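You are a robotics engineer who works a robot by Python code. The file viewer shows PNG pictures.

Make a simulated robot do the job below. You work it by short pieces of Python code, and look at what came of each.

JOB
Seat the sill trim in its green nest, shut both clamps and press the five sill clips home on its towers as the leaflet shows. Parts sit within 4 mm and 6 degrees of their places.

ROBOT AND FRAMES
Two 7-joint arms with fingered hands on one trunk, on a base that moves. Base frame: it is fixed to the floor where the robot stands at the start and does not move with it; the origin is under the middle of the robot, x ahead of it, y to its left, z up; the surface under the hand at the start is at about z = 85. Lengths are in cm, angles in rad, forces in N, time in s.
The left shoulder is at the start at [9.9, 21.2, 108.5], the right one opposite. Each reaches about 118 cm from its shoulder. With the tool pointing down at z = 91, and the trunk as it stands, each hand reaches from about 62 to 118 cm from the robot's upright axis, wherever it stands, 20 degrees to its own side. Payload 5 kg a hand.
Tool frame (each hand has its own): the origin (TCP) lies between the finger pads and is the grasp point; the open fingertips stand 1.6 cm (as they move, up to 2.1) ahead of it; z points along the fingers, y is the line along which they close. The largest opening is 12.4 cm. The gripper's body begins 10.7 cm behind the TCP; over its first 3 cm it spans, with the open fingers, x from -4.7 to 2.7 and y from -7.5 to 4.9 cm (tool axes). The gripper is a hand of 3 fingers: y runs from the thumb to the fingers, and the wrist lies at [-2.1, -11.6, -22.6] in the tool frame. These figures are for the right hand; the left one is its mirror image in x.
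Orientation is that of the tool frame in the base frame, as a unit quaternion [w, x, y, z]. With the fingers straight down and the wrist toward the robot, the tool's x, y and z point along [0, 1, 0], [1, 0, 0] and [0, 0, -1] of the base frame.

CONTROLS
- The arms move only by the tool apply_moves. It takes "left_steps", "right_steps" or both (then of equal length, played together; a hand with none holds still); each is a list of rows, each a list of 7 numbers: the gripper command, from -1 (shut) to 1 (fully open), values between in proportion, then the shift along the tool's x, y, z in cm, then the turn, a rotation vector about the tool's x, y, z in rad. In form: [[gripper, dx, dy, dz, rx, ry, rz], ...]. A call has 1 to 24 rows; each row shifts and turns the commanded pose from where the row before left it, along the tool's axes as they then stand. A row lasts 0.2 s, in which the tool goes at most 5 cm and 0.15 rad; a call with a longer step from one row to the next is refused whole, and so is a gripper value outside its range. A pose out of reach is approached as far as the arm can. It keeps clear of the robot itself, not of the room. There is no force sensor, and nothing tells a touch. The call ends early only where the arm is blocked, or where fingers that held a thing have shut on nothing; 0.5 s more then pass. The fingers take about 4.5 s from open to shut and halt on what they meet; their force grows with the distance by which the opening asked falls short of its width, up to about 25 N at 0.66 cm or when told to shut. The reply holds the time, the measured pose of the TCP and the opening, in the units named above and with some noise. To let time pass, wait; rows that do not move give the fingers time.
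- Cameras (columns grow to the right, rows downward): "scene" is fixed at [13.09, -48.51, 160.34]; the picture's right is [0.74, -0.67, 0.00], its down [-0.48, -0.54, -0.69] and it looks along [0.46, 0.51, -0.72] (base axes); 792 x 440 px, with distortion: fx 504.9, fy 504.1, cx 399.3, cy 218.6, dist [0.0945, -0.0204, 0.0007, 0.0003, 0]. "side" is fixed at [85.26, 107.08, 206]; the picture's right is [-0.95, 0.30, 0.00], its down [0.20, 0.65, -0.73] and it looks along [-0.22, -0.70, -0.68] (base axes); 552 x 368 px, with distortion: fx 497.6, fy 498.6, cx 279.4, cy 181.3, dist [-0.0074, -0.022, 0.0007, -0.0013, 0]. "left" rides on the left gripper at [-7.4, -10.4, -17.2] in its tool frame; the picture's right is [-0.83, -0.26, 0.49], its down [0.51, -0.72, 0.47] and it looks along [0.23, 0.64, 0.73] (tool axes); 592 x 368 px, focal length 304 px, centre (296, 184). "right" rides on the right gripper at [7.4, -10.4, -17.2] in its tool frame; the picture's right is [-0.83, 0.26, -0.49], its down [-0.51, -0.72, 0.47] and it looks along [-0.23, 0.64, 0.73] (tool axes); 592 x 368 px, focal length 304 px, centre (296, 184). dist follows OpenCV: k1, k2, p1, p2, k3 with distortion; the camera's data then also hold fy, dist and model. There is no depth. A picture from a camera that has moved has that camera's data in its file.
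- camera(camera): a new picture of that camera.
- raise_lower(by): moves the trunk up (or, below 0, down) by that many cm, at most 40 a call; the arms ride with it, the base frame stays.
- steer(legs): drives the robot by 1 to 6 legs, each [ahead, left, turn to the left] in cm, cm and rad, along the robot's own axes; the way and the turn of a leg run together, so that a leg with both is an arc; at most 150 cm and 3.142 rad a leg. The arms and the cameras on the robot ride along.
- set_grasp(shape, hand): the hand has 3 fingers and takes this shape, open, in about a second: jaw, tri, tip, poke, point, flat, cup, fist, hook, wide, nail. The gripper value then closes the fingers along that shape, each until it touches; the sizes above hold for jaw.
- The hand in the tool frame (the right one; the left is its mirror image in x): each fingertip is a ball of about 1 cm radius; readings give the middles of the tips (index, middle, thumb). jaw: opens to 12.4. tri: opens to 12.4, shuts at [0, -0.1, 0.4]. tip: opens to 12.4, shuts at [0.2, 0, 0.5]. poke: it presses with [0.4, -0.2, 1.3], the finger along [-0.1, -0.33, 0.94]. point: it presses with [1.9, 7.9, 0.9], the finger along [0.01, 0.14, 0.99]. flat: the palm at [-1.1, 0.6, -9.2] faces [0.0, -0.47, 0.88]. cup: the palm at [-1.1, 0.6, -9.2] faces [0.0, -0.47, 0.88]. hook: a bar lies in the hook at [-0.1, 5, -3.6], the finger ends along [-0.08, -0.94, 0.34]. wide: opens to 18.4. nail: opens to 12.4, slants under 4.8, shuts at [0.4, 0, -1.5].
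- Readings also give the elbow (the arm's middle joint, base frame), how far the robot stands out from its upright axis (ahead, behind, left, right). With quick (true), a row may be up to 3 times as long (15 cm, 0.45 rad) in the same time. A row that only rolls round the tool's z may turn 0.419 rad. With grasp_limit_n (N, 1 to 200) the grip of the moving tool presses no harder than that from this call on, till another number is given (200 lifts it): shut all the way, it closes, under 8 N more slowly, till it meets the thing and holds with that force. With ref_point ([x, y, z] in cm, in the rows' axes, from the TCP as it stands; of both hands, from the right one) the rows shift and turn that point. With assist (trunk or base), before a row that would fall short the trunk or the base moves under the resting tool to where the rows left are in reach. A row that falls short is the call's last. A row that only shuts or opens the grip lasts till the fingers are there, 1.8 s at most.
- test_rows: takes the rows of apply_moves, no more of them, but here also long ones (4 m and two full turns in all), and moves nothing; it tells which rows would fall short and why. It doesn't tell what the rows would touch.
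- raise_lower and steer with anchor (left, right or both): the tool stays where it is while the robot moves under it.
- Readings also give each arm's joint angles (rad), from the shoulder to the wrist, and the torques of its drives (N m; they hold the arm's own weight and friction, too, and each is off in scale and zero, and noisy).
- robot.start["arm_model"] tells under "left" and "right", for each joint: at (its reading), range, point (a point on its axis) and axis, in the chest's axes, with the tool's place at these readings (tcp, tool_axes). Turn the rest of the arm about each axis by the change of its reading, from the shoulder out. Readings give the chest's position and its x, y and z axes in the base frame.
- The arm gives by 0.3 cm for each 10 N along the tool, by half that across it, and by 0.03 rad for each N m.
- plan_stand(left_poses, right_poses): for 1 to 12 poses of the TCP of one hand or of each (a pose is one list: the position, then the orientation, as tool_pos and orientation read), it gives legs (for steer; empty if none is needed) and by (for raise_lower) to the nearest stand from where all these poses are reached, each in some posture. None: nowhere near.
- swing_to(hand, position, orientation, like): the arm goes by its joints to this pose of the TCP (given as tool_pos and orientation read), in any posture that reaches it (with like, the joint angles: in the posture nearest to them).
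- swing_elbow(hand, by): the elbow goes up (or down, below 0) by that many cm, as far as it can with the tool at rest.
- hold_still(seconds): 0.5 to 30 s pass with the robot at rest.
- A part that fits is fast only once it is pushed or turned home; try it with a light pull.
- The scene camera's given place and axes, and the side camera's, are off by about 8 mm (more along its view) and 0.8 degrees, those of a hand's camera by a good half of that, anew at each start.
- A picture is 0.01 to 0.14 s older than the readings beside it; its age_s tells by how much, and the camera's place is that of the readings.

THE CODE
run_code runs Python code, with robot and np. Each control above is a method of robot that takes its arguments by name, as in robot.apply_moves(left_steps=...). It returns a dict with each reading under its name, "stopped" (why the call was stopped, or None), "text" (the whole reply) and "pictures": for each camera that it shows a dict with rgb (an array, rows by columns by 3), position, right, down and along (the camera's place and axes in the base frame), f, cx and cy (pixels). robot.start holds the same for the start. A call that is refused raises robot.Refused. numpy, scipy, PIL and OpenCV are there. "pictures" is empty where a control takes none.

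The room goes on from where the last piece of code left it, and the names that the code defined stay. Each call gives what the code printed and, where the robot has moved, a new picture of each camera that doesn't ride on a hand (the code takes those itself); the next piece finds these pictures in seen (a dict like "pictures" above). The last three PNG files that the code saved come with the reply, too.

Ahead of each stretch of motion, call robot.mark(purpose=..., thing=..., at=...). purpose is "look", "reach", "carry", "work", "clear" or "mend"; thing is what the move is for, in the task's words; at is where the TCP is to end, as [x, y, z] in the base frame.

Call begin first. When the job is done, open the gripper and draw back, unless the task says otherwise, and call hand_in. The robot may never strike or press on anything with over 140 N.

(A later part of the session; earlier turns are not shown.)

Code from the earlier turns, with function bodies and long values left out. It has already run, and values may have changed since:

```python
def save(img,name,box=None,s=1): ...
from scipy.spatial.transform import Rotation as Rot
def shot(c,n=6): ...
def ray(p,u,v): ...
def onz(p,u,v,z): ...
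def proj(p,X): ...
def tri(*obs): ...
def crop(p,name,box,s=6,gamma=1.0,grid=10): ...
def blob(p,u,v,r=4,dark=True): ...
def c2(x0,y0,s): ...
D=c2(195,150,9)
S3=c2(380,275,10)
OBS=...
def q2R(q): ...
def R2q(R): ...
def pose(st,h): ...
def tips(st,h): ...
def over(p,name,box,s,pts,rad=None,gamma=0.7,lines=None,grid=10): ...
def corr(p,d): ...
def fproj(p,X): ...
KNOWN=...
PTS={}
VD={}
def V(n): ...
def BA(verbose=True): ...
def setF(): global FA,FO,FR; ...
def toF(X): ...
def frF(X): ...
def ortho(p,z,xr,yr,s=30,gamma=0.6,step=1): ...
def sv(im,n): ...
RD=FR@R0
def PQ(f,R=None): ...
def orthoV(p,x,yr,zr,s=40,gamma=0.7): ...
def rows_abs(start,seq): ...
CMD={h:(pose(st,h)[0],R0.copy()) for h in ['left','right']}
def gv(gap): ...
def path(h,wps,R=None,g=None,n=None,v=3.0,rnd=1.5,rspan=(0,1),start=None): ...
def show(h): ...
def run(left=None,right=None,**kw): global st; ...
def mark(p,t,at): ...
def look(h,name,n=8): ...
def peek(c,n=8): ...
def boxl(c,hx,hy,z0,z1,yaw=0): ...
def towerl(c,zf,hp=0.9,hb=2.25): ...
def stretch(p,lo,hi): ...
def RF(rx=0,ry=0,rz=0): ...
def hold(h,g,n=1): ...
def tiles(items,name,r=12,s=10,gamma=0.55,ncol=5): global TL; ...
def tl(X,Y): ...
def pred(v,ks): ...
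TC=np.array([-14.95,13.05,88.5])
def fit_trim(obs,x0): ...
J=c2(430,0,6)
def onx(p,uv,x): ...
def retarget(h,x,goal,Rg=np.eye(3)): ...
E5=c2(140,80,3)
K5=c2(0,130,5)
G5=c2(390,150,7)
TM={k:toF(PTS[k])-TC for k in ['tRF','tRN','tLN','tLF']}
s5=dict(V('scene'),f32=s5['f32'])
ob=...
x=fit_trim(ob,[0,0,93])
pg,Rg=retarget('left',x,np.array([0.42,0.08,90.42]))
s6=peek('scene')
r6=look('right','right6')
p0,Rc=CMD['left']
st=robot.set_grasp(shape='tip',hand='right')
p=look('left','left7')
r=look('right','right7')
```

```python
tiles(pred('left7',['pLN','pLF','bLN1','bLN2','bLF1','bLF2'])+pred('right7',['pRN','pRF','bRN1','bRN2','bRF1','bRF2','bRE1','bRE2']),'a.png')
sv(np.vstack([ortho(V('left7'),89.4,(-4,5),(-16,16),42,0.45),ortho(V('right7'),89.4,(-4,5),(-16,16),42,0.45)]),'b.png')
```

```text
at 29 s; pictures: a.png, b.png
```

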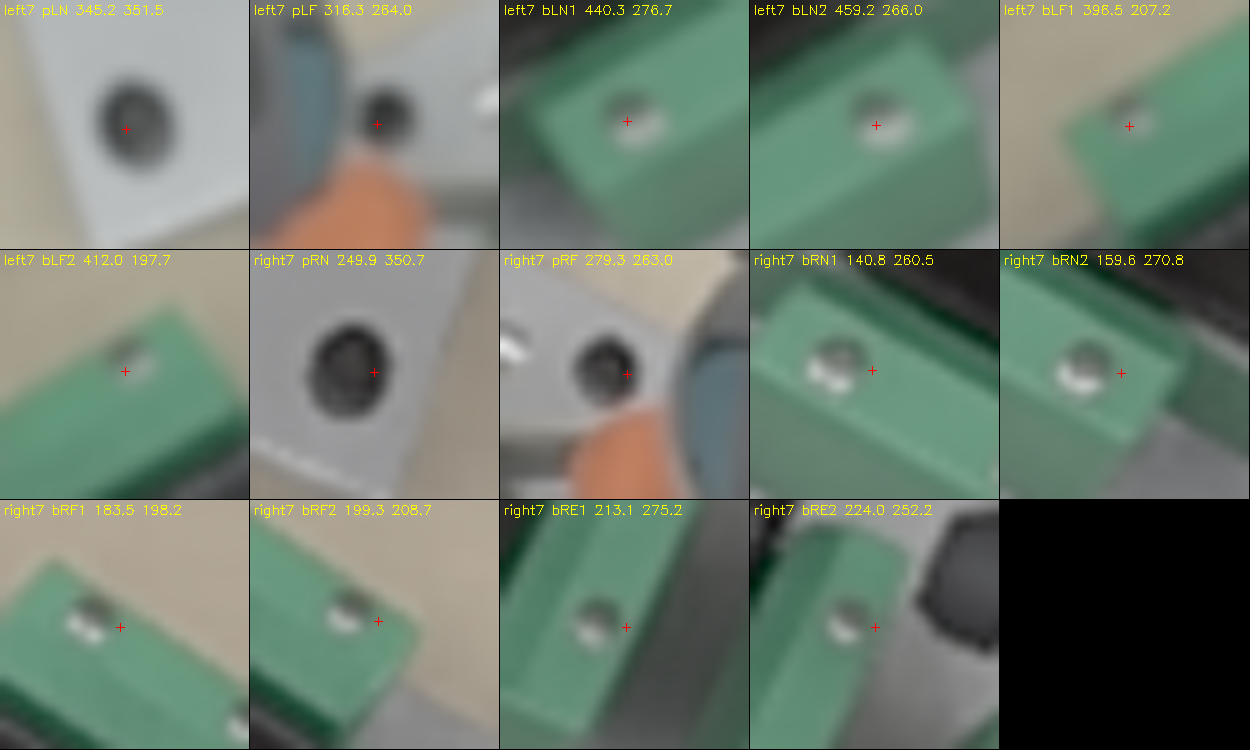

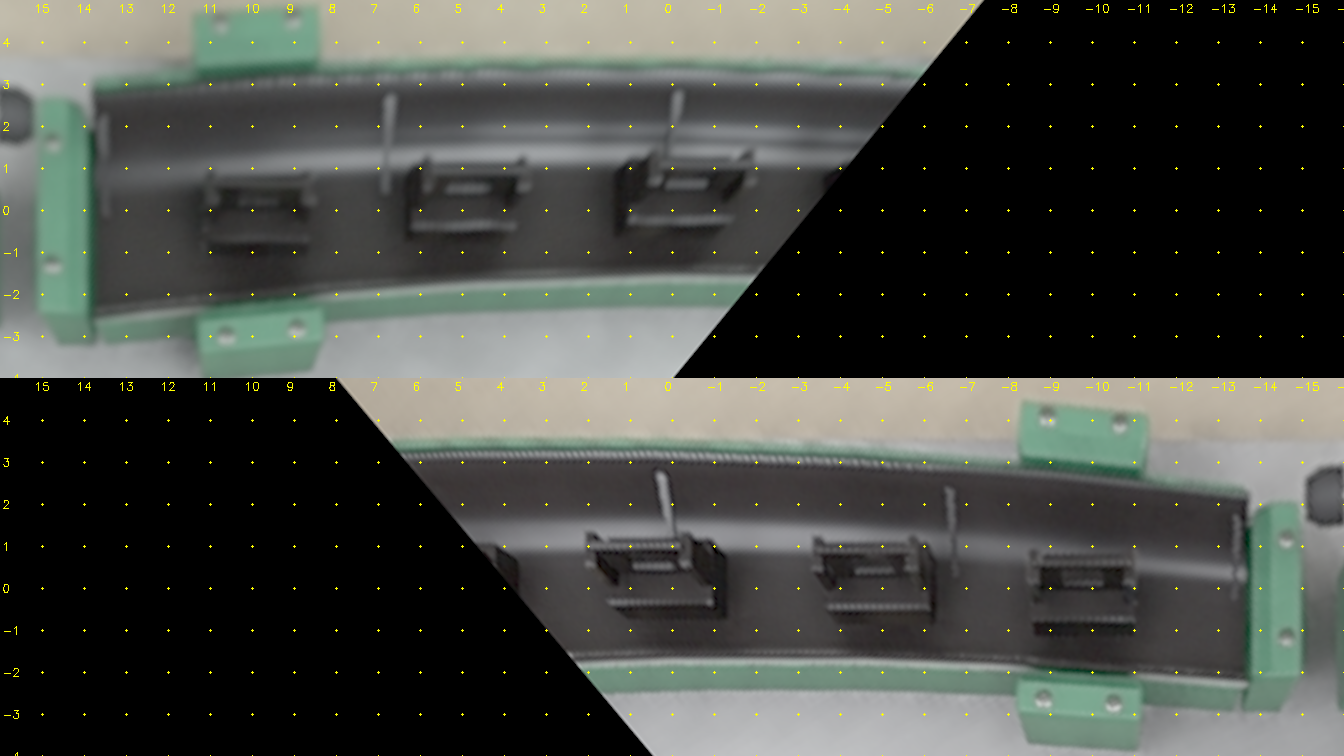

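```python
for k,a in zip(['pLN','pLF','bLN1','bLN2','bLF1','bLF2'],[(135,125),(386,116),(634,120),(881,121),(1129,116),(130,361)]): OBS[k]['left7']=tl(*a)
for k,a in zip(['pRN','pRF','bRN1','bRN2','bRF1','bRF2','bRE1','bRE2'],[(350,372),(607,371),(838,365),(1085,368),(91,618),(350,611),(597,623),(849,620)]): OBS[k]['right7']=tl(*a)
BA(False);setF();print(FO,np.degrees(FA))
for k in PTS: print(k,toF(PTS[k]))
for v in VD: print(v,VD[v][:3],np.degrees(VD[v][3:]))
show('left');show('right')
```

```text
cost 26.284589246796564
scene [ 0.78  0.67 -1.07] [-0.76 -0.09  0.02]
side [ 0.13 -0.13  0.94] [0.43 0.11 0.2 ]
left [-0.04 -0.08  0.34] [-0.29 -0.38 -0.56]
right [-0.22  0.11  0.2 ] [-0.   -0.11  0.18]
[64.45 -8.8   0.  ] -18.254231060434577
pLN [-4.6  21.56 85.99]
pLF [ 4.6  21.56 85.98]
pRN [ -4.62 -21.56  85.99]
pRF [  4.62 -21.56  85.98]
hL [-0.04 20.33 96.39]
hR [  0.03 -20.34  96.38]
padL [-0.17 14.87 94.63]
padR [ -0.11 -14.98  94.66]
bRN1 [-2.48 -9.07 89.31]
bRN2 [ -2.58 -10.74  89.31]
bRF1 [ 3.68 -9.23 90.35]
bRF2 [  3.52 -10.9   90.33]
bRE1 [ -1.   -14.86  89.28]
bLN1 [-2.92 10.69 89.27]
bLN2 [-2.77  9.01 89.28]
bLF1 [ 3.98 10.86 90.24]
bLF2 [ 4.04  9.2  90.31]
tRF [-13.32  -0.96  87.81]
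tRN [-17.27  -1.09  86.45]
tLN [-17.71  27.09  86.56]
tLF [-12.7   26.93  87.65]
leafBL [ 9.1  22.77 85.35]
leafBR [ 11.68 -19.08  85.35]
c1 [-15.93  -7.97  87.8 ]
c2 [-16.04 -10.98  87.8 ]
c3 [-15.83 -16.21  87.8 ]
c4 [-15.85 -21.37  87.8 ]
bRE2 [  1.31 -14.85  89.36]
left0 [ 0.02 -0.01  0.01] [0.03 0.03 0.  ]
right0 [-0.02 -0.    0.01] [ 0.01 -0.01  0.01]
left1 [-0.01 -0.03 -0.02] [ 0.01 -0.03 -0.04]
left2 [0.01 0.05 0.02] [-0.05  0.02  0.01]
left3 [-0.  0.  0.] [-0.  0.  0.]
left4 [-0.    0.01  0.  ] [-0.01 -0.   -0.03]
left5 [ 0.01 -0.05 -0.02] [0.06 0.02 0.01]
right5 [-0.02 -0.01 -0.04] [-0.   -0.08  0.03]
left6 [ 0.  0. -0.] [ 0.  0. -0.]
right6 [-0.  0. -0.] [-0.  0.  0.]
left7 [-0.02  0.02  0.  ] [-0.05 -0.05  0.02]
right7 [0.05 0.01 0.02] [-0.01  0.09 -0.03]
left t 28.4 F [-0.05 18.18 99.56] err [-0.08 -0.27  0.06] rot [-0.25  0.04 -0.09] gap 0.0 stop None
  tips [[-0.39, 0.91, 0.44], [1.29, -0.41, -6.47], [-0.11, -0.77, 0.31]] F [[0.86, 17.78, 99.12], [-0.45, 19.5, 106.02], [-0.82, 18.07, 99.25]] tq [47.05, 0.68, 21.26, 2.2, -0.26, 1.45, 0.03]
right t 28.4 F [  0.03 -18.64  99.51] err [ 0.01 -0.19  0.01] rot [0.   0.   0.07] gap 0.0 stop None
  tips [[0.4, 0.53, 0.49], [-1.26, -0.57, -6.09], [0.01, -1.12, 0.48]] F [[0.56, -18.24, 99.02], [-0.53, -19.9, 105.6], [-1.09, -18.63, 99.03]] tq [26.39, 5.64, 20.07, 1.26, -0.76, -0.98, 0.48]
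at 29 s; pictures: none, as the robot has not moved
```

```python
def arc(th,r=6.0):
    t=np.radians(th);return np.array([17.65+r*np.cos(t)-1.5*np.sin(t),90.25+r*np.sin(t)+1.5*np.cos(t)])
def cl(h,yz): return frF((0.0,yz[0]+.5,yz[1]+.33)) if h=='left' else frF((0.25,-yz[0],yz[1]+.48))
RC={'left':RF(0,0,6),'right':RF(0,0,-7)}
mark('work','clamps',cl('right',arc(5)))
run(**{h:path(h,[cl(h,(18.4,96.7))]+[cl(h,arc(t)) for t in np.linspace(64,28,10)],RC[h],n=14,rnd=.25,rspan=(0,.35)) for h in RC})
p=look('left','left8');r=look('right','right8')
crop(p,'a.png',(270,180,470,368),5,0.6,20)
crop(r,'b.png',(130,180,330,368),5,0.6,20)
crop(peek('scene'),'c.png',(370,90,470,210),7,0.6,20)
```

```text
left t 32.2 F [-0.04 22.49 94.91] err [-0.04 -0.25  0.19] rot [-0.25  0.03  0.08] gap 0.0 stop None
  tips [[-0.4, 0.68, 0.5], [1.28, -0.38, -6.38], [-0.02, -0.87, 0.26]] F [[0.68, 22.16, 94.41], [-0.55, 23.75, 101.28], [-0.9, 22.38, 94.65]] tq [46.28, 2.0, 21.55, 2.93, -0.57, 1.32, 0.06]
right t 32.2 F [  0.12 -22.25  94.82] err [-0.13 -0.01 -0.05] rot [ 0.09 -0.07 -0.07] gap 0.0 stop None
  tips [[0.32, 0.65, 0.51], [-1.26, -0.4, -6.4], [-0.05, -0.98, 0.28]] F [[0.81, -22.01, 94.31], [-0.44, -23.46, 101.22], [-0.86, -22.18, 94.54]] tq [23.92, 7.12, 20.75, 0.63, -0.87, -0.8, 0.39]
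at 32 s; pictures: scene, side, a.png, b.png, c.png
```

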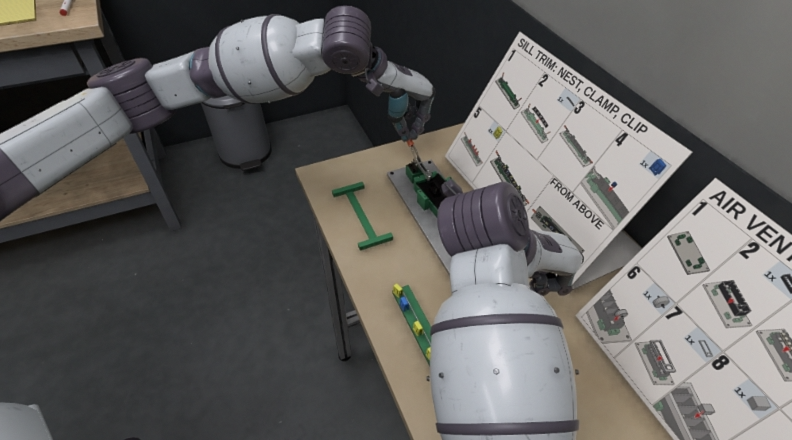

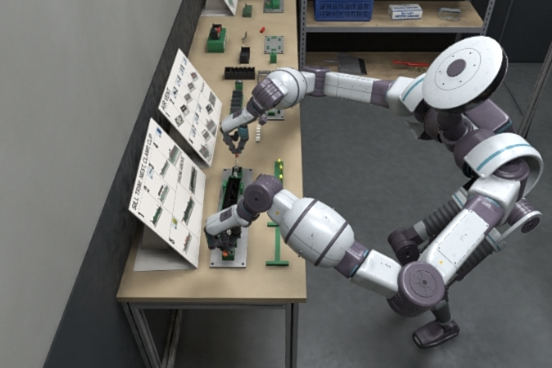

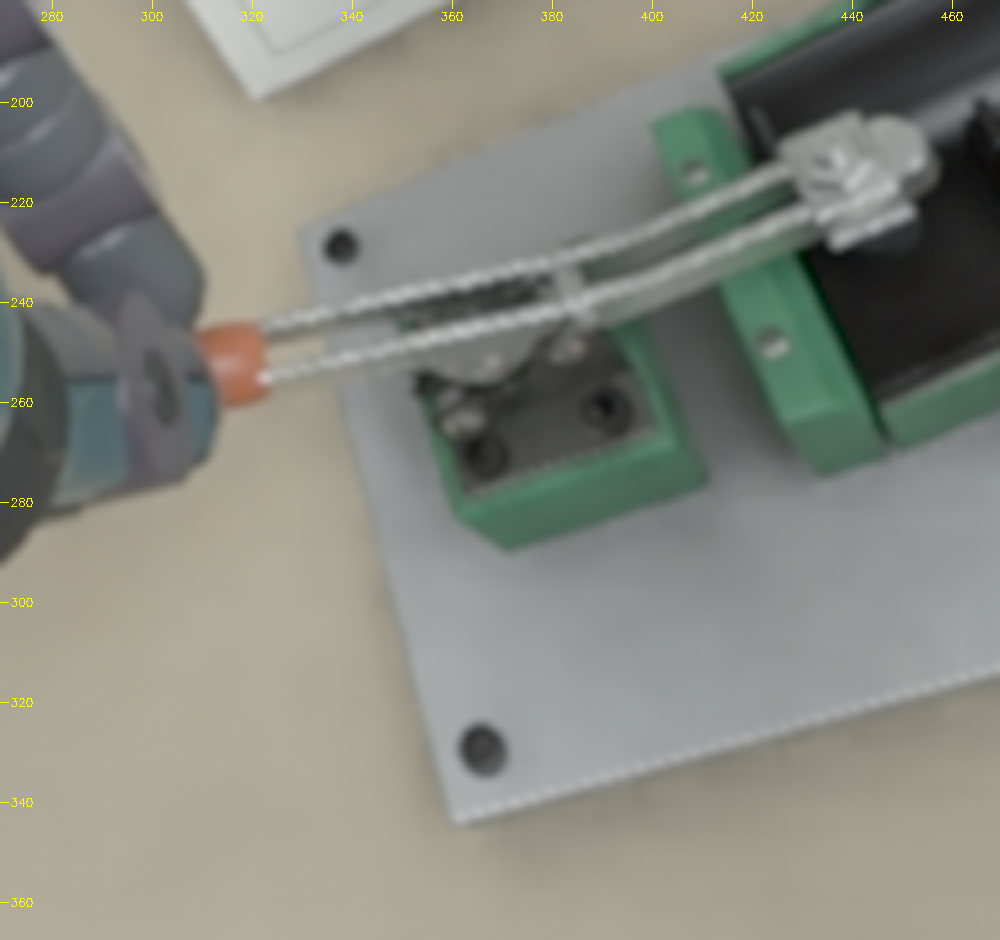

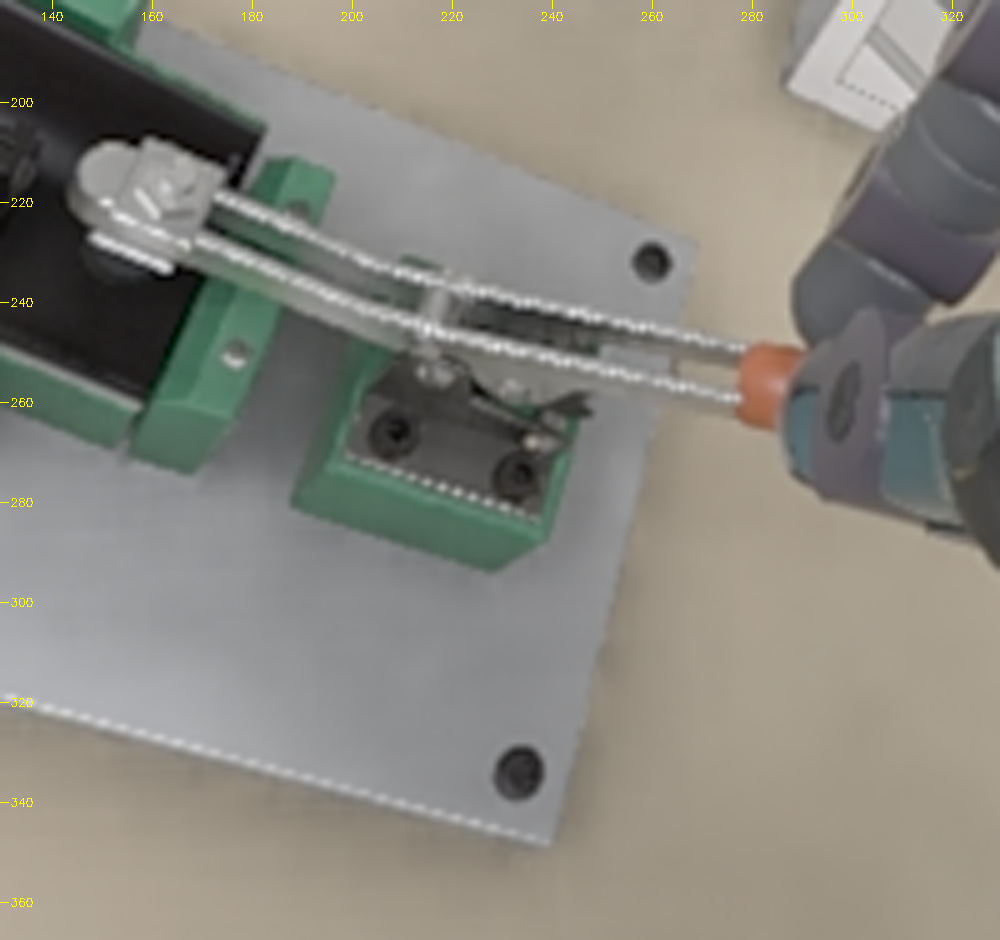

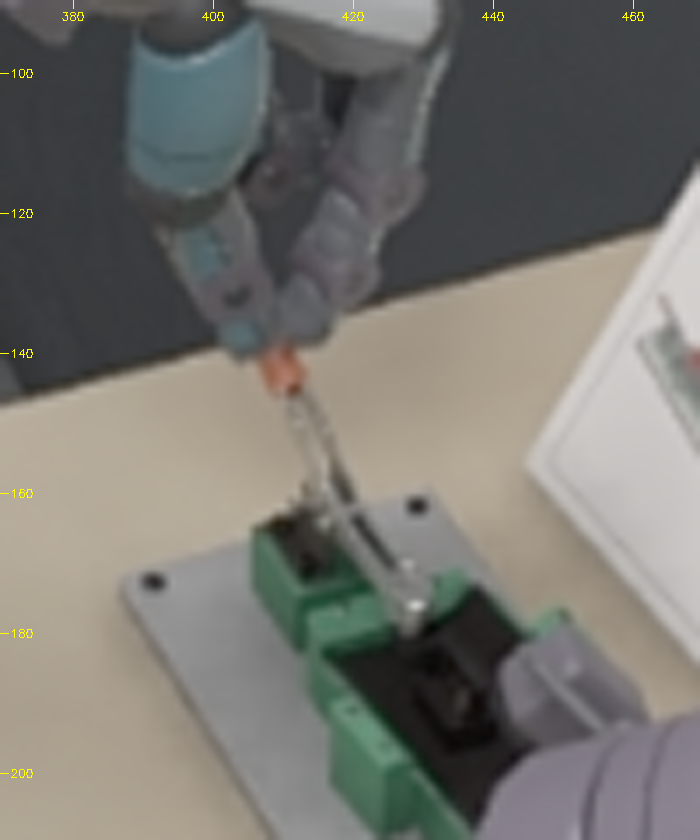

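```python
M=c2(270,180,5)
for a in [(265,376),(400,345),(560,308),(620,293),(810,215)]: print(onx(V('left8'),M(*a),-0.33))
run(**{h:path(h,[cl(h,(22.8,93.7)),cl(h,(23.05,92.9))],n=5,rnd=.25) for h in RC})
p=look('left','left9');r=look('right','right9')
crop(p,'a.png',(270,160,490,340),5,0.6,20)
crop(r,'b.png',(110,160,330,340),5,0.6,20)
crop(peek('scene'),'c.png',(370,90,470,210),7,0.6,20)
```

```text
[-0.33 21.48 92.32]
[-0.33 19.61 91.65]
[-0.33 17.39 90.88]
[-0.33 16.56 90.63]
[-0.33 13.8  90.81]
left t 33.7 F [-0.01 23.26 93.64] err [-0.01 -0.29  0.41] rot [-0.38 -0.16  0.08] gap 0.0 stop None
  tips [[-0.39, 0.59, 0.51], [1.34, -0.39, -6.51], [-0.02, -0.87, 0.26]] F [[0.62, 22.93, 93.13], [-0.56, 24.59, 100.14], [-0.87, 23.14, 93.38]] tq [42.6, 3.68, 18.16, 0.52, -0.71, 0.35, -0.16]
right t 33.7 F [  0.19 -23.18  93.43] err [-0.06 -0.13  0.05] rot [ 0.09 -0.07 -0.16] gap 0.0 stop None
  tips [[0.41, 0.37, 0.47], [-1.3, -0.39, -6.51], [-0.05, -1.09, 0.38]] F [[0.61, -22.81, 92.96], [-0.36, -24.43, 99.94], [-0.89, -23.09, 93.05]] tq [23.55, 7.52, 20.61, 1.06, -0.64, -0.62, 0.4]
at 34 s; pictures: scene, side, a.png, b.png, c.png
```

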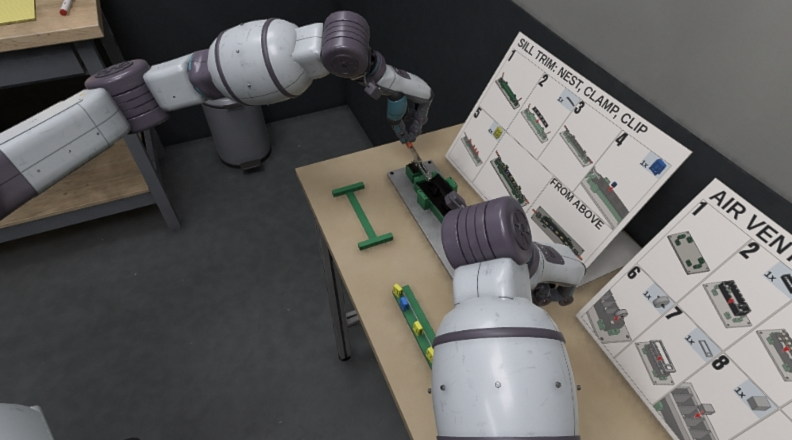

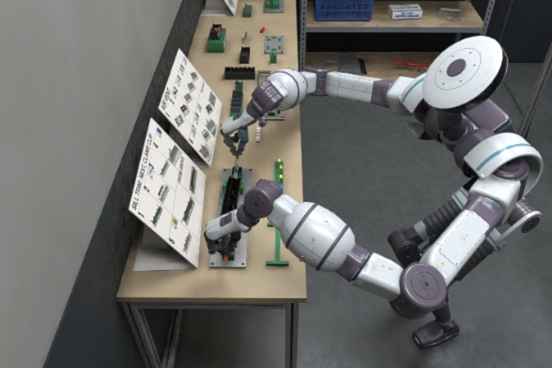

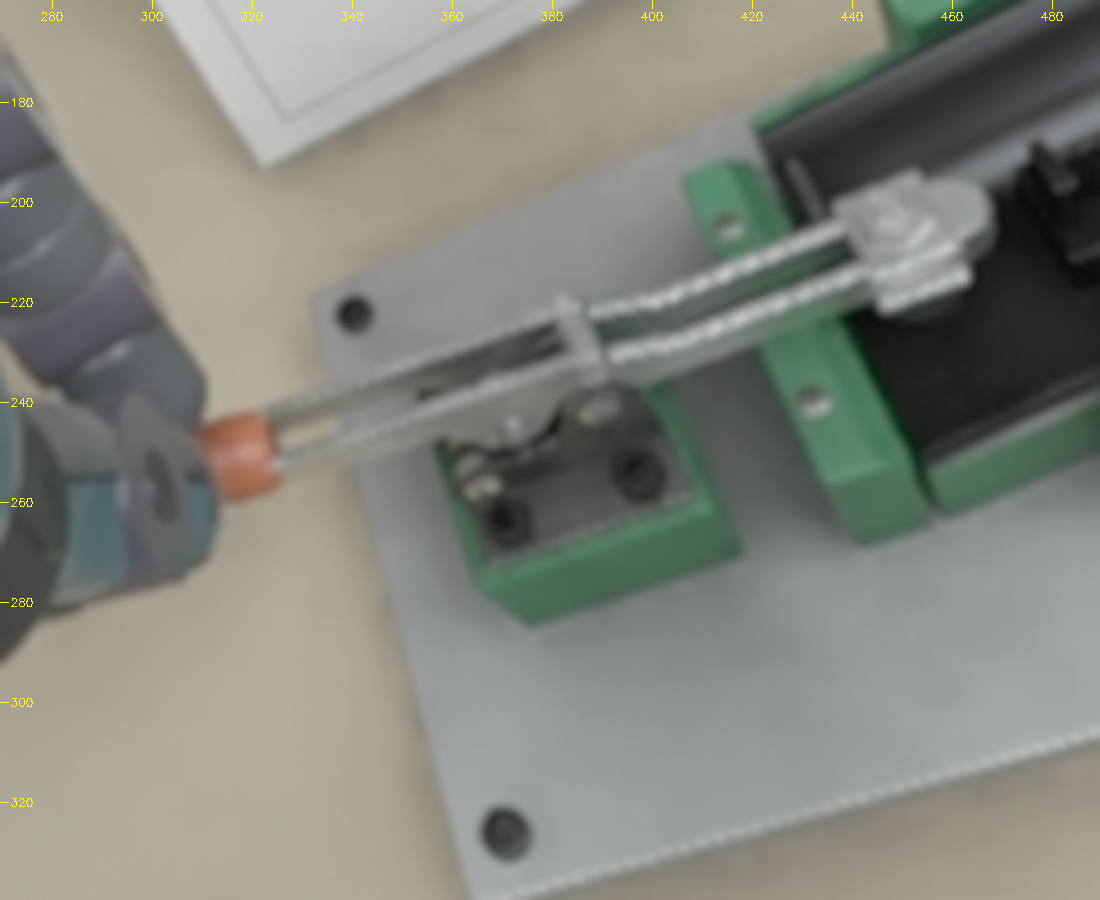

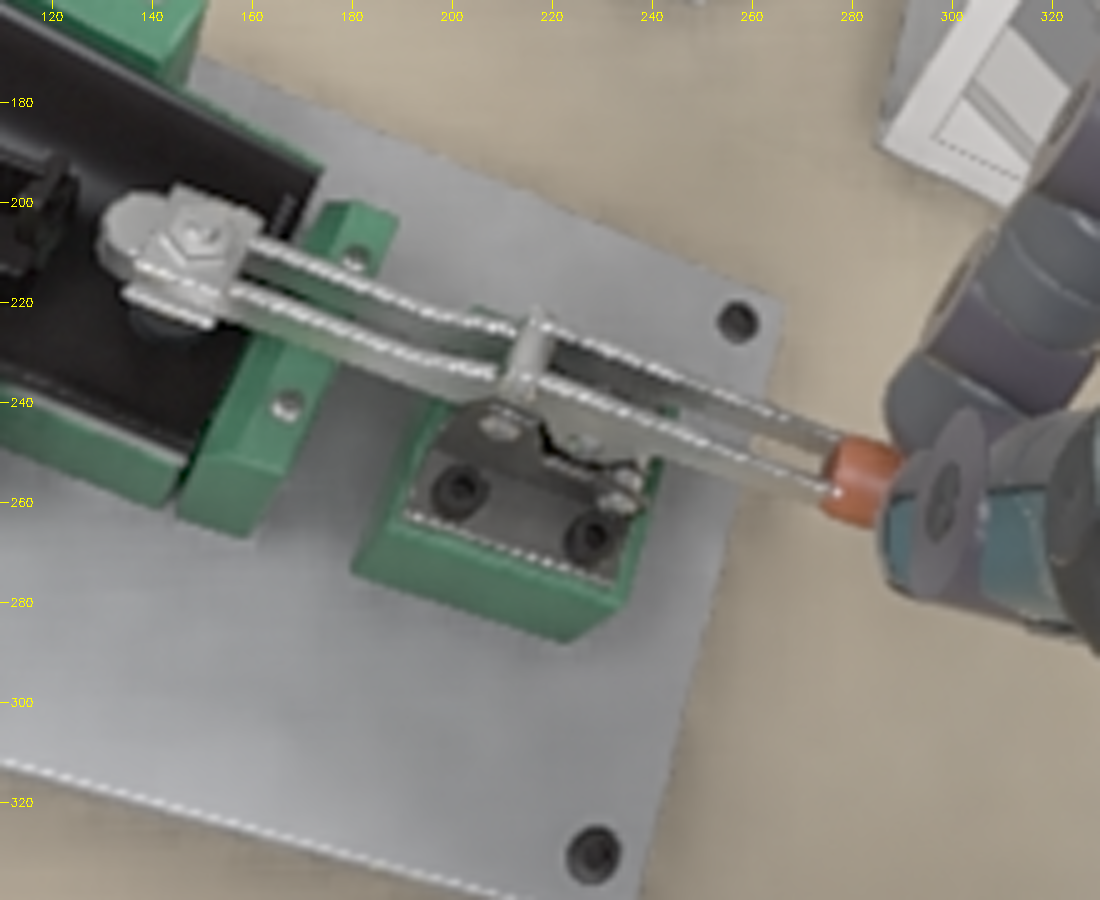

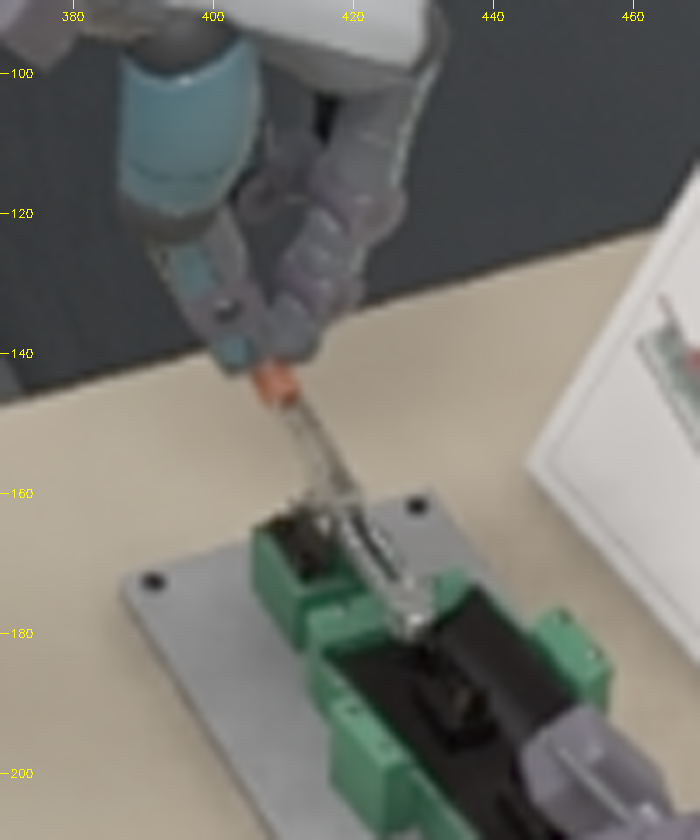

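```python
M=c2(270,160,5);N_=c2(110,160,5)
for a in [(280,463),(420,408),(560,355)]: print(onx(V('left9'),M(*a),-0.33))
for a in [(838,492),(680,432),(545,380)]: print(onx(V('right9'),N_(*a),-0.33))
run(**{h:path(h,[cl(h,(23.15,92.15))],n=3,rnd=.25) for h in RC})
p=look('left','left10');r=look('right','right10')
crop(p,'a.png',(270,160,490,340),5,0.6,20)
crop(r,'b.png',(110,160,330,340),5,0.6,20)
```

```text
[-0.33 21.72 91.69]
[-0.33 19.57 91.68]
[-0.33 17.56 91.63]
[ -0.33 -22.17  91.32]
[ -0.33 -19.72  91.31]
[ -0.33 -17.75  91.32]
left t 34.8 F [-0.03 23.3  93.21] err [-0.03 -0.35  0.73] rot [-0.31 -0.48  0.  ] gap 0.0 stop None
  tips [[-0.39, 0.59, 0.51], [1.34, -0.43, -6.68], [0.08, -0.67, 0.32]] F [[0.61, 22.98, 92.71], [-0.65, 24.63, 99.88], [-0.7, 23.31, 92.88]] tq [38.52, 4.55, 16.32, 0.26, -0.42, -0.32, -0.31]
right t 34.8 F [  0.03 -23.12  93.26] err [-0.22  0.03  0.63] rot [ 0.19 -0.31 -0.07] gap 0.0 stop None
  tips [[0.4, 0.52, 0.48], [-1.27, -0.29, -6.84], [-0.22, -0.68, 0.37]] F [[0.6, -22.79, 92.78], [-0.45, -24.37, 100.09], [-0.67, -23.26, 92.89]] tq [18.41, 8.53, 15.14, 0.03, -0.05, 1.25, 0.21]
at 35 s; pictures: scene, side, a.png, b.png
```

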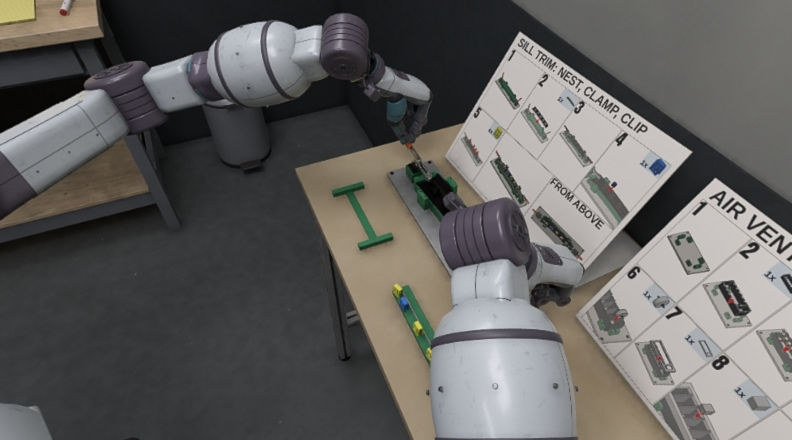

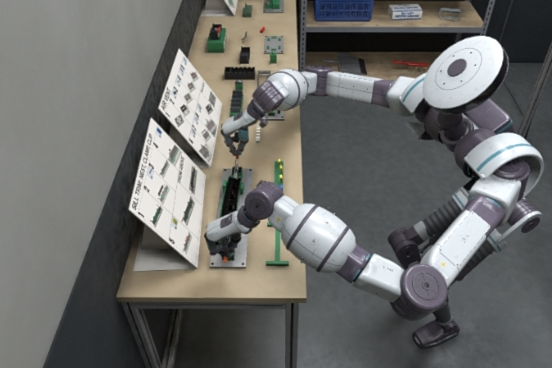

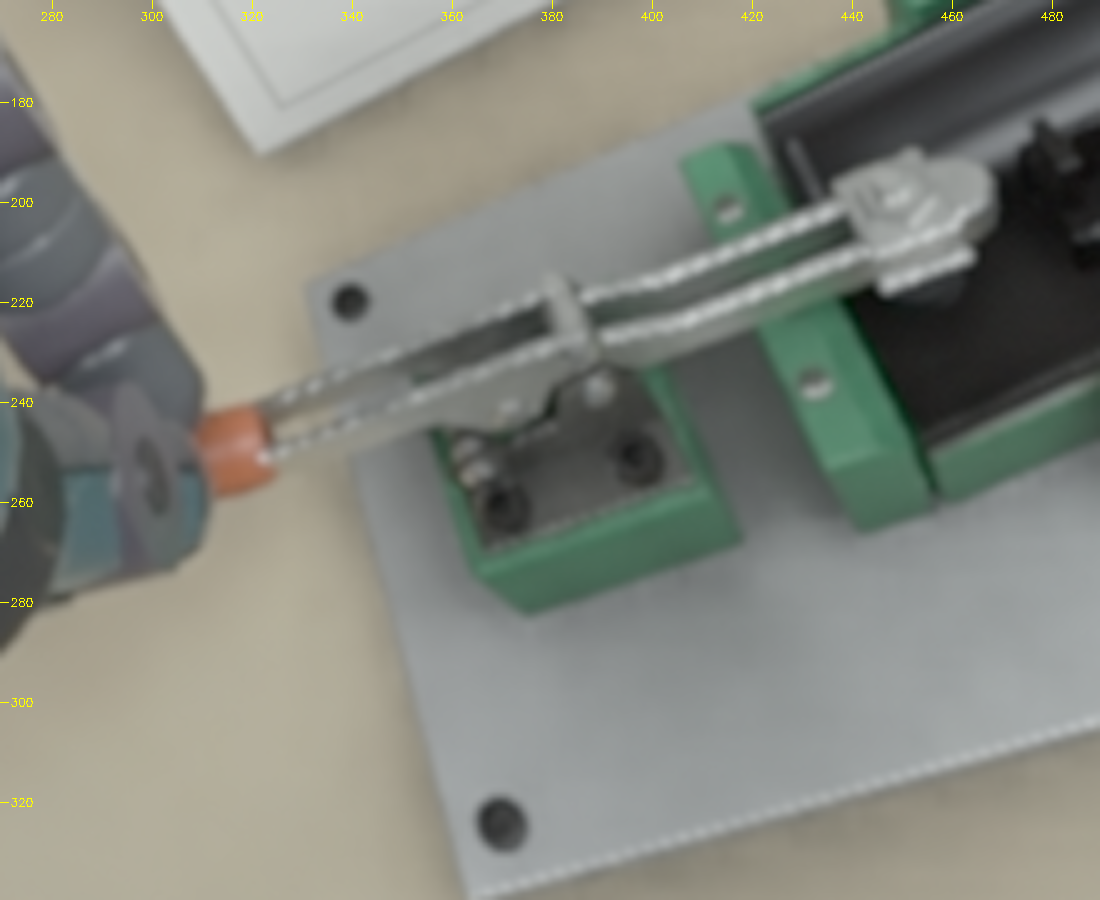

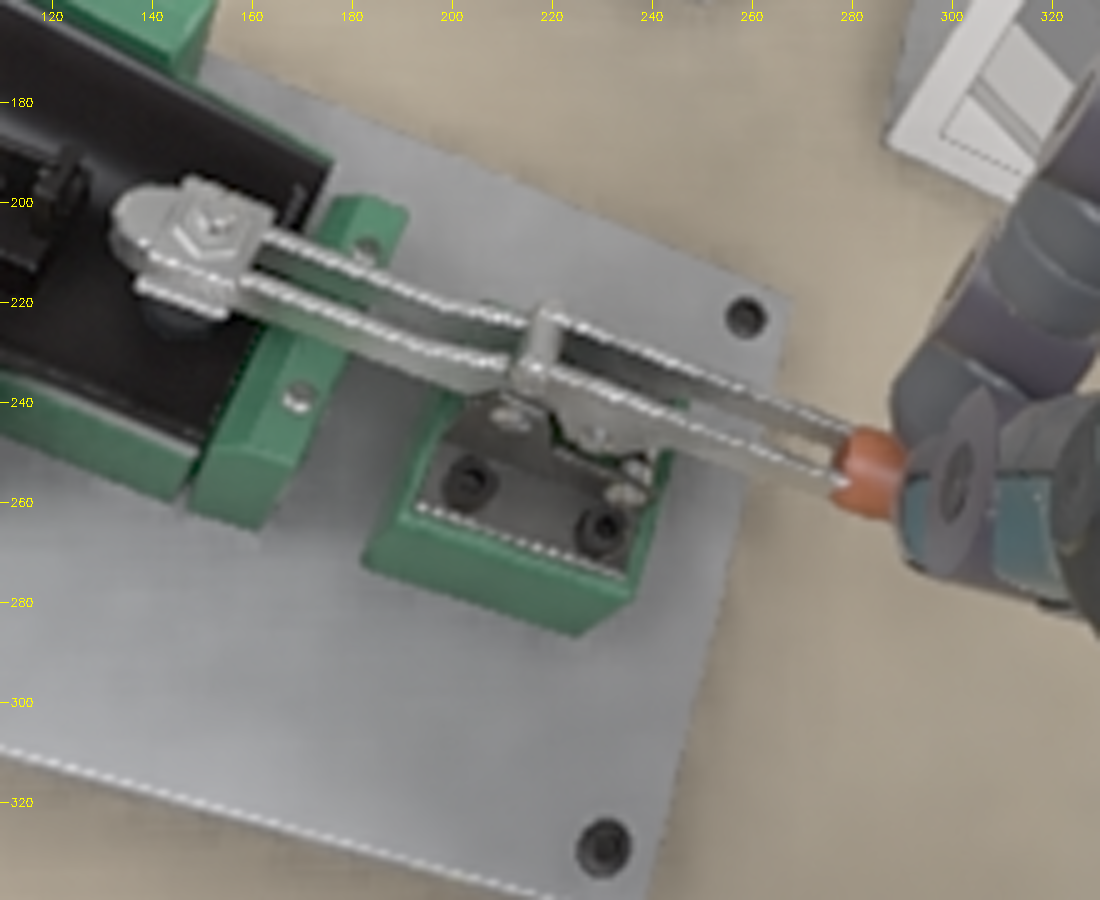

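```python
for a in [(270,458),(420,397),(548,345)]: print(onx(V('left10'),M(*a),-0.33))
for a in [(845,483),(690,424),(558,371)]: print(onx(V('right10'),N_(*a),-0.33))
sv(np.vstack([np.hstack([orthoV(V('left%d'%i),-.4,(10,25),(86,94),42),orthoV(V('right%d'%i),-.4,(-25,-10),(86,94),42)]) for i in (8,9,10)]),'a.png')
```

```text
[-0.33 21.88 91.2 ]
[-0.33 19.53 91.26]
[-0.33 17.65 91.3 ]
[ -0.33 -22.31  90.77]
[ -0.33 -19.85  90.77]
[ -0.33 -17.85  90.84]
at 35 s; pictures: a.png
```

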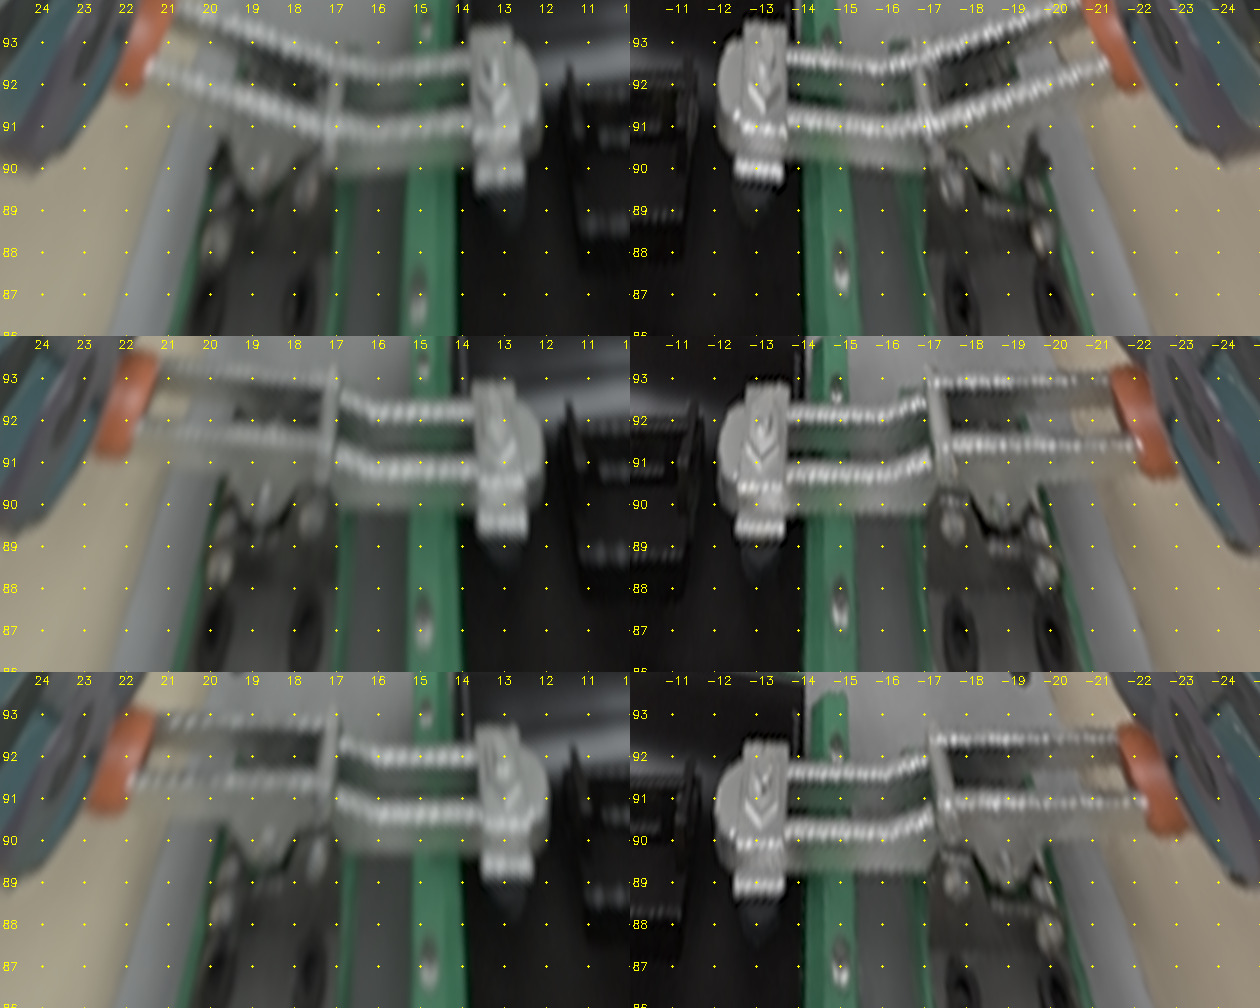

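```python
RR=RF(0,-4,-8)
mark('reach','blue sill clip',frF((-16,-11,87.6)))
run(left=path('left',[frF((0,23.6,98)),frF((-6,35,101))],RF(0,0,-25),gv(2.4),n=15,rspan=(.15,1)),
    right=path('right',[frF((0.25,-23.1,97.5)),frF((-13,-13.5,96)),frF((-16,-11,92.5))],RR,gv(2.4),n=15,rspan=(.15,1)))
p=look('left','left11');r=look('right','right11',12)
crop(p,'a.png',(0,0,592,368),2,0.6,50)
crop(r,'b.png',(0,0,592,368),2,0.6,50)
crop(r,'c.png',(200,210,330,320),9,0.7,10)
```

```text
left t 38.4 F [ -6.04  34.74 101.01] err [-0.04 -0.26  0.01] rot [-0.16  0.01 -0.08] gap 2.1 stop None
  tips [[-0.19, 2.2, 0.56], [1.2, -0.37, -5.68], [-0.06, -2.37, 0.46]] F [[-4.13, 33.63, 100.45], [-5.86, 36.0, 106.69], [-8.21, 35.69, 100.55]] tq [45.74, 1.99, 20.71, 2.74, 0.53, 1.45, -0.11]
right t 38.4 F [-16.08 -11.23  92.49] err [-0.08 -0.23 -0.01] rot [0.14 0.07 0.18] gap 2.22 stop None
  tips [[0.18, 2.17, 0.46], [-1.3, -0.45, -5.65], [0.07, -2.29, 0.33]] F [[-13.88, -11.35, 92.18], [-17.08, -12.44, 98.09], [-18.31, -10.85, 92.01]] tq [23.16, 0.09, 19.91, -1.57, -0.98, 0.19, 0.44]
at 38 s; pictures: scene, side, a.png, b.png, c.png
```

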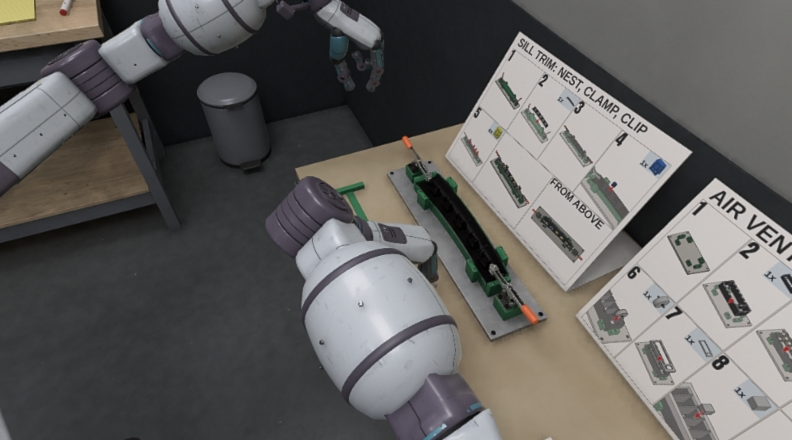

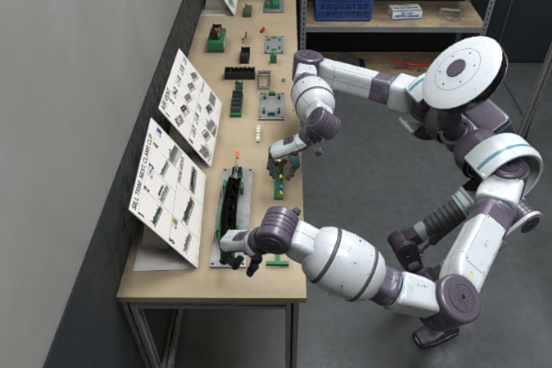

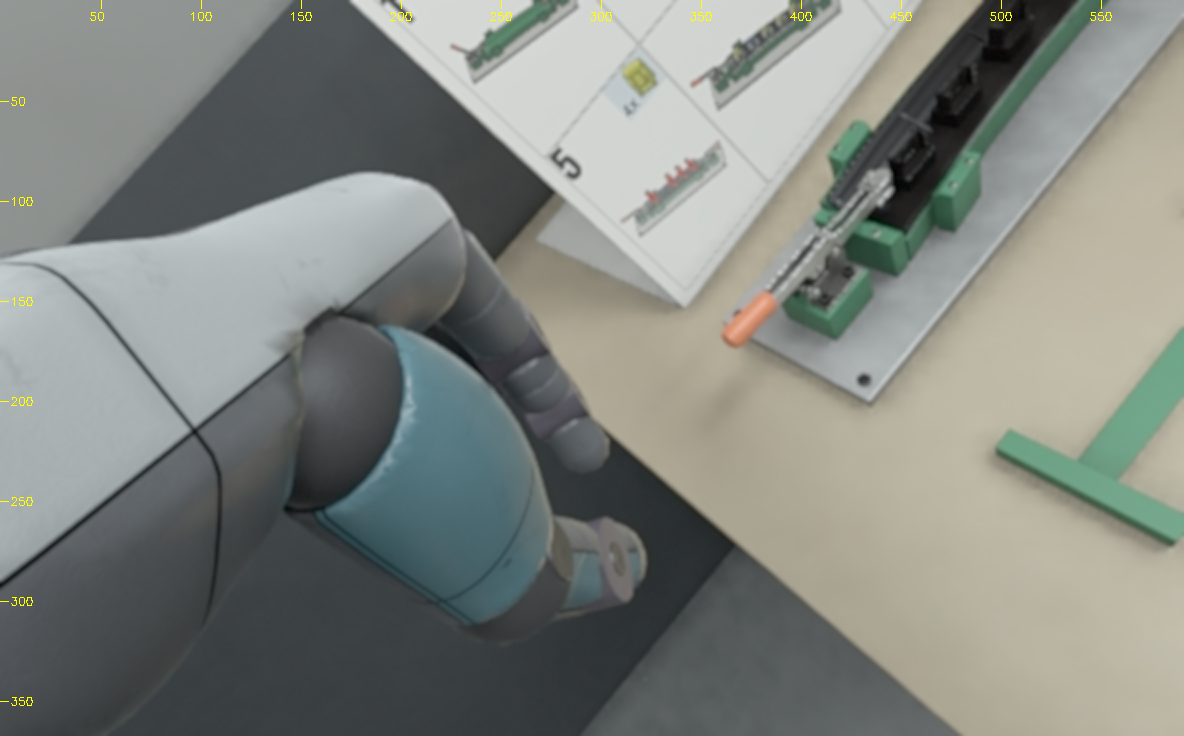

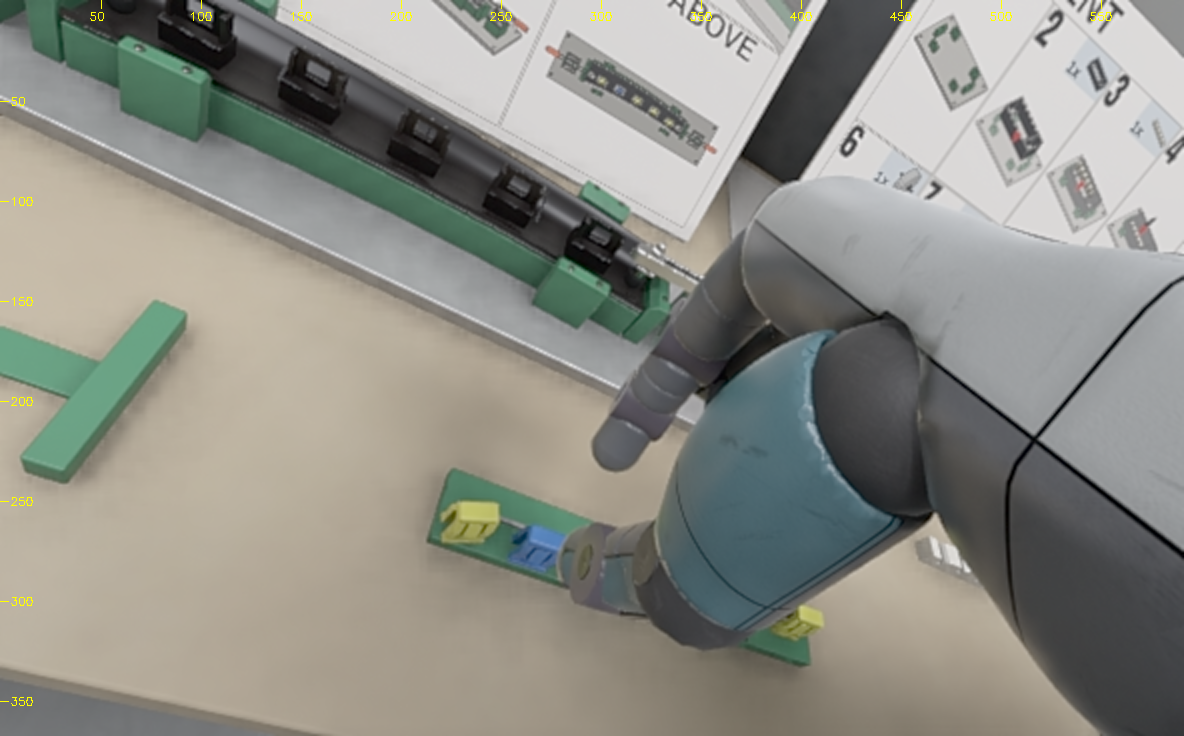

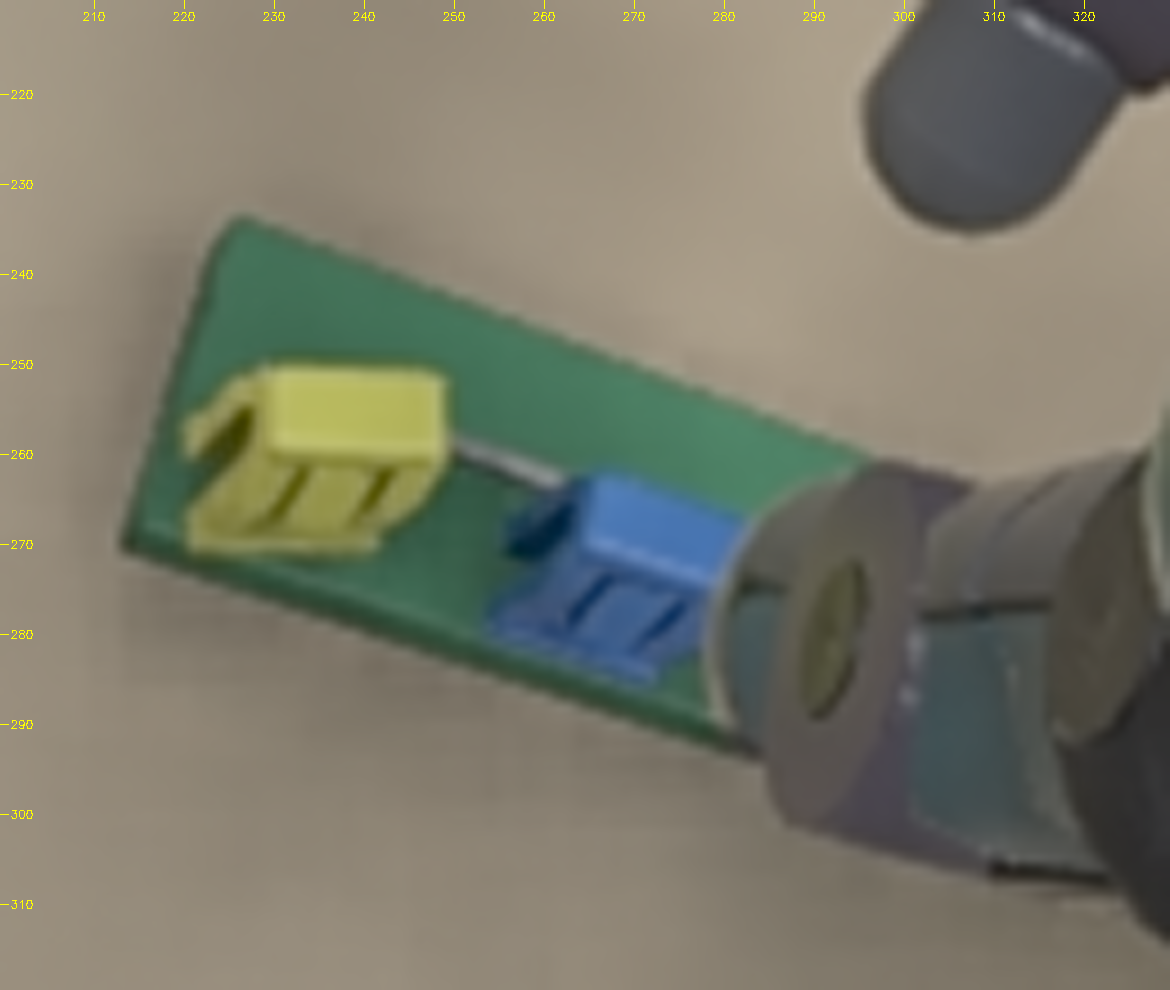

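```python
Q=c2(200,210,9)
OBS['c1']['right11']=Q(354,412)
OBS['stLF']={'right11':Q(236,211),'scene':S3(285,97),'side':D(712,433)}
KNOWN.append(('right11',tips(st,'right')[0],Q(975,124),1.0))
tiles(pred('right11',['bLN1','bLN2','bRN1','bRN2','bRF1','bRF2','bRE1'])+pred('left11',['pLN','bLN1','bLN2']),'a.png')
sv(np.vstack([ortho(V(v),87.8,(-18.5,-13),(-28,-6),62,0.7) for v in ['scene','right11']]),'b.png')
crop(stretch(V('right11'),0,120),'c.png',(60,0,340,160),5,0.5,10)
```

```text
at 38 s; pictures: a.png, b.png, c.png
```

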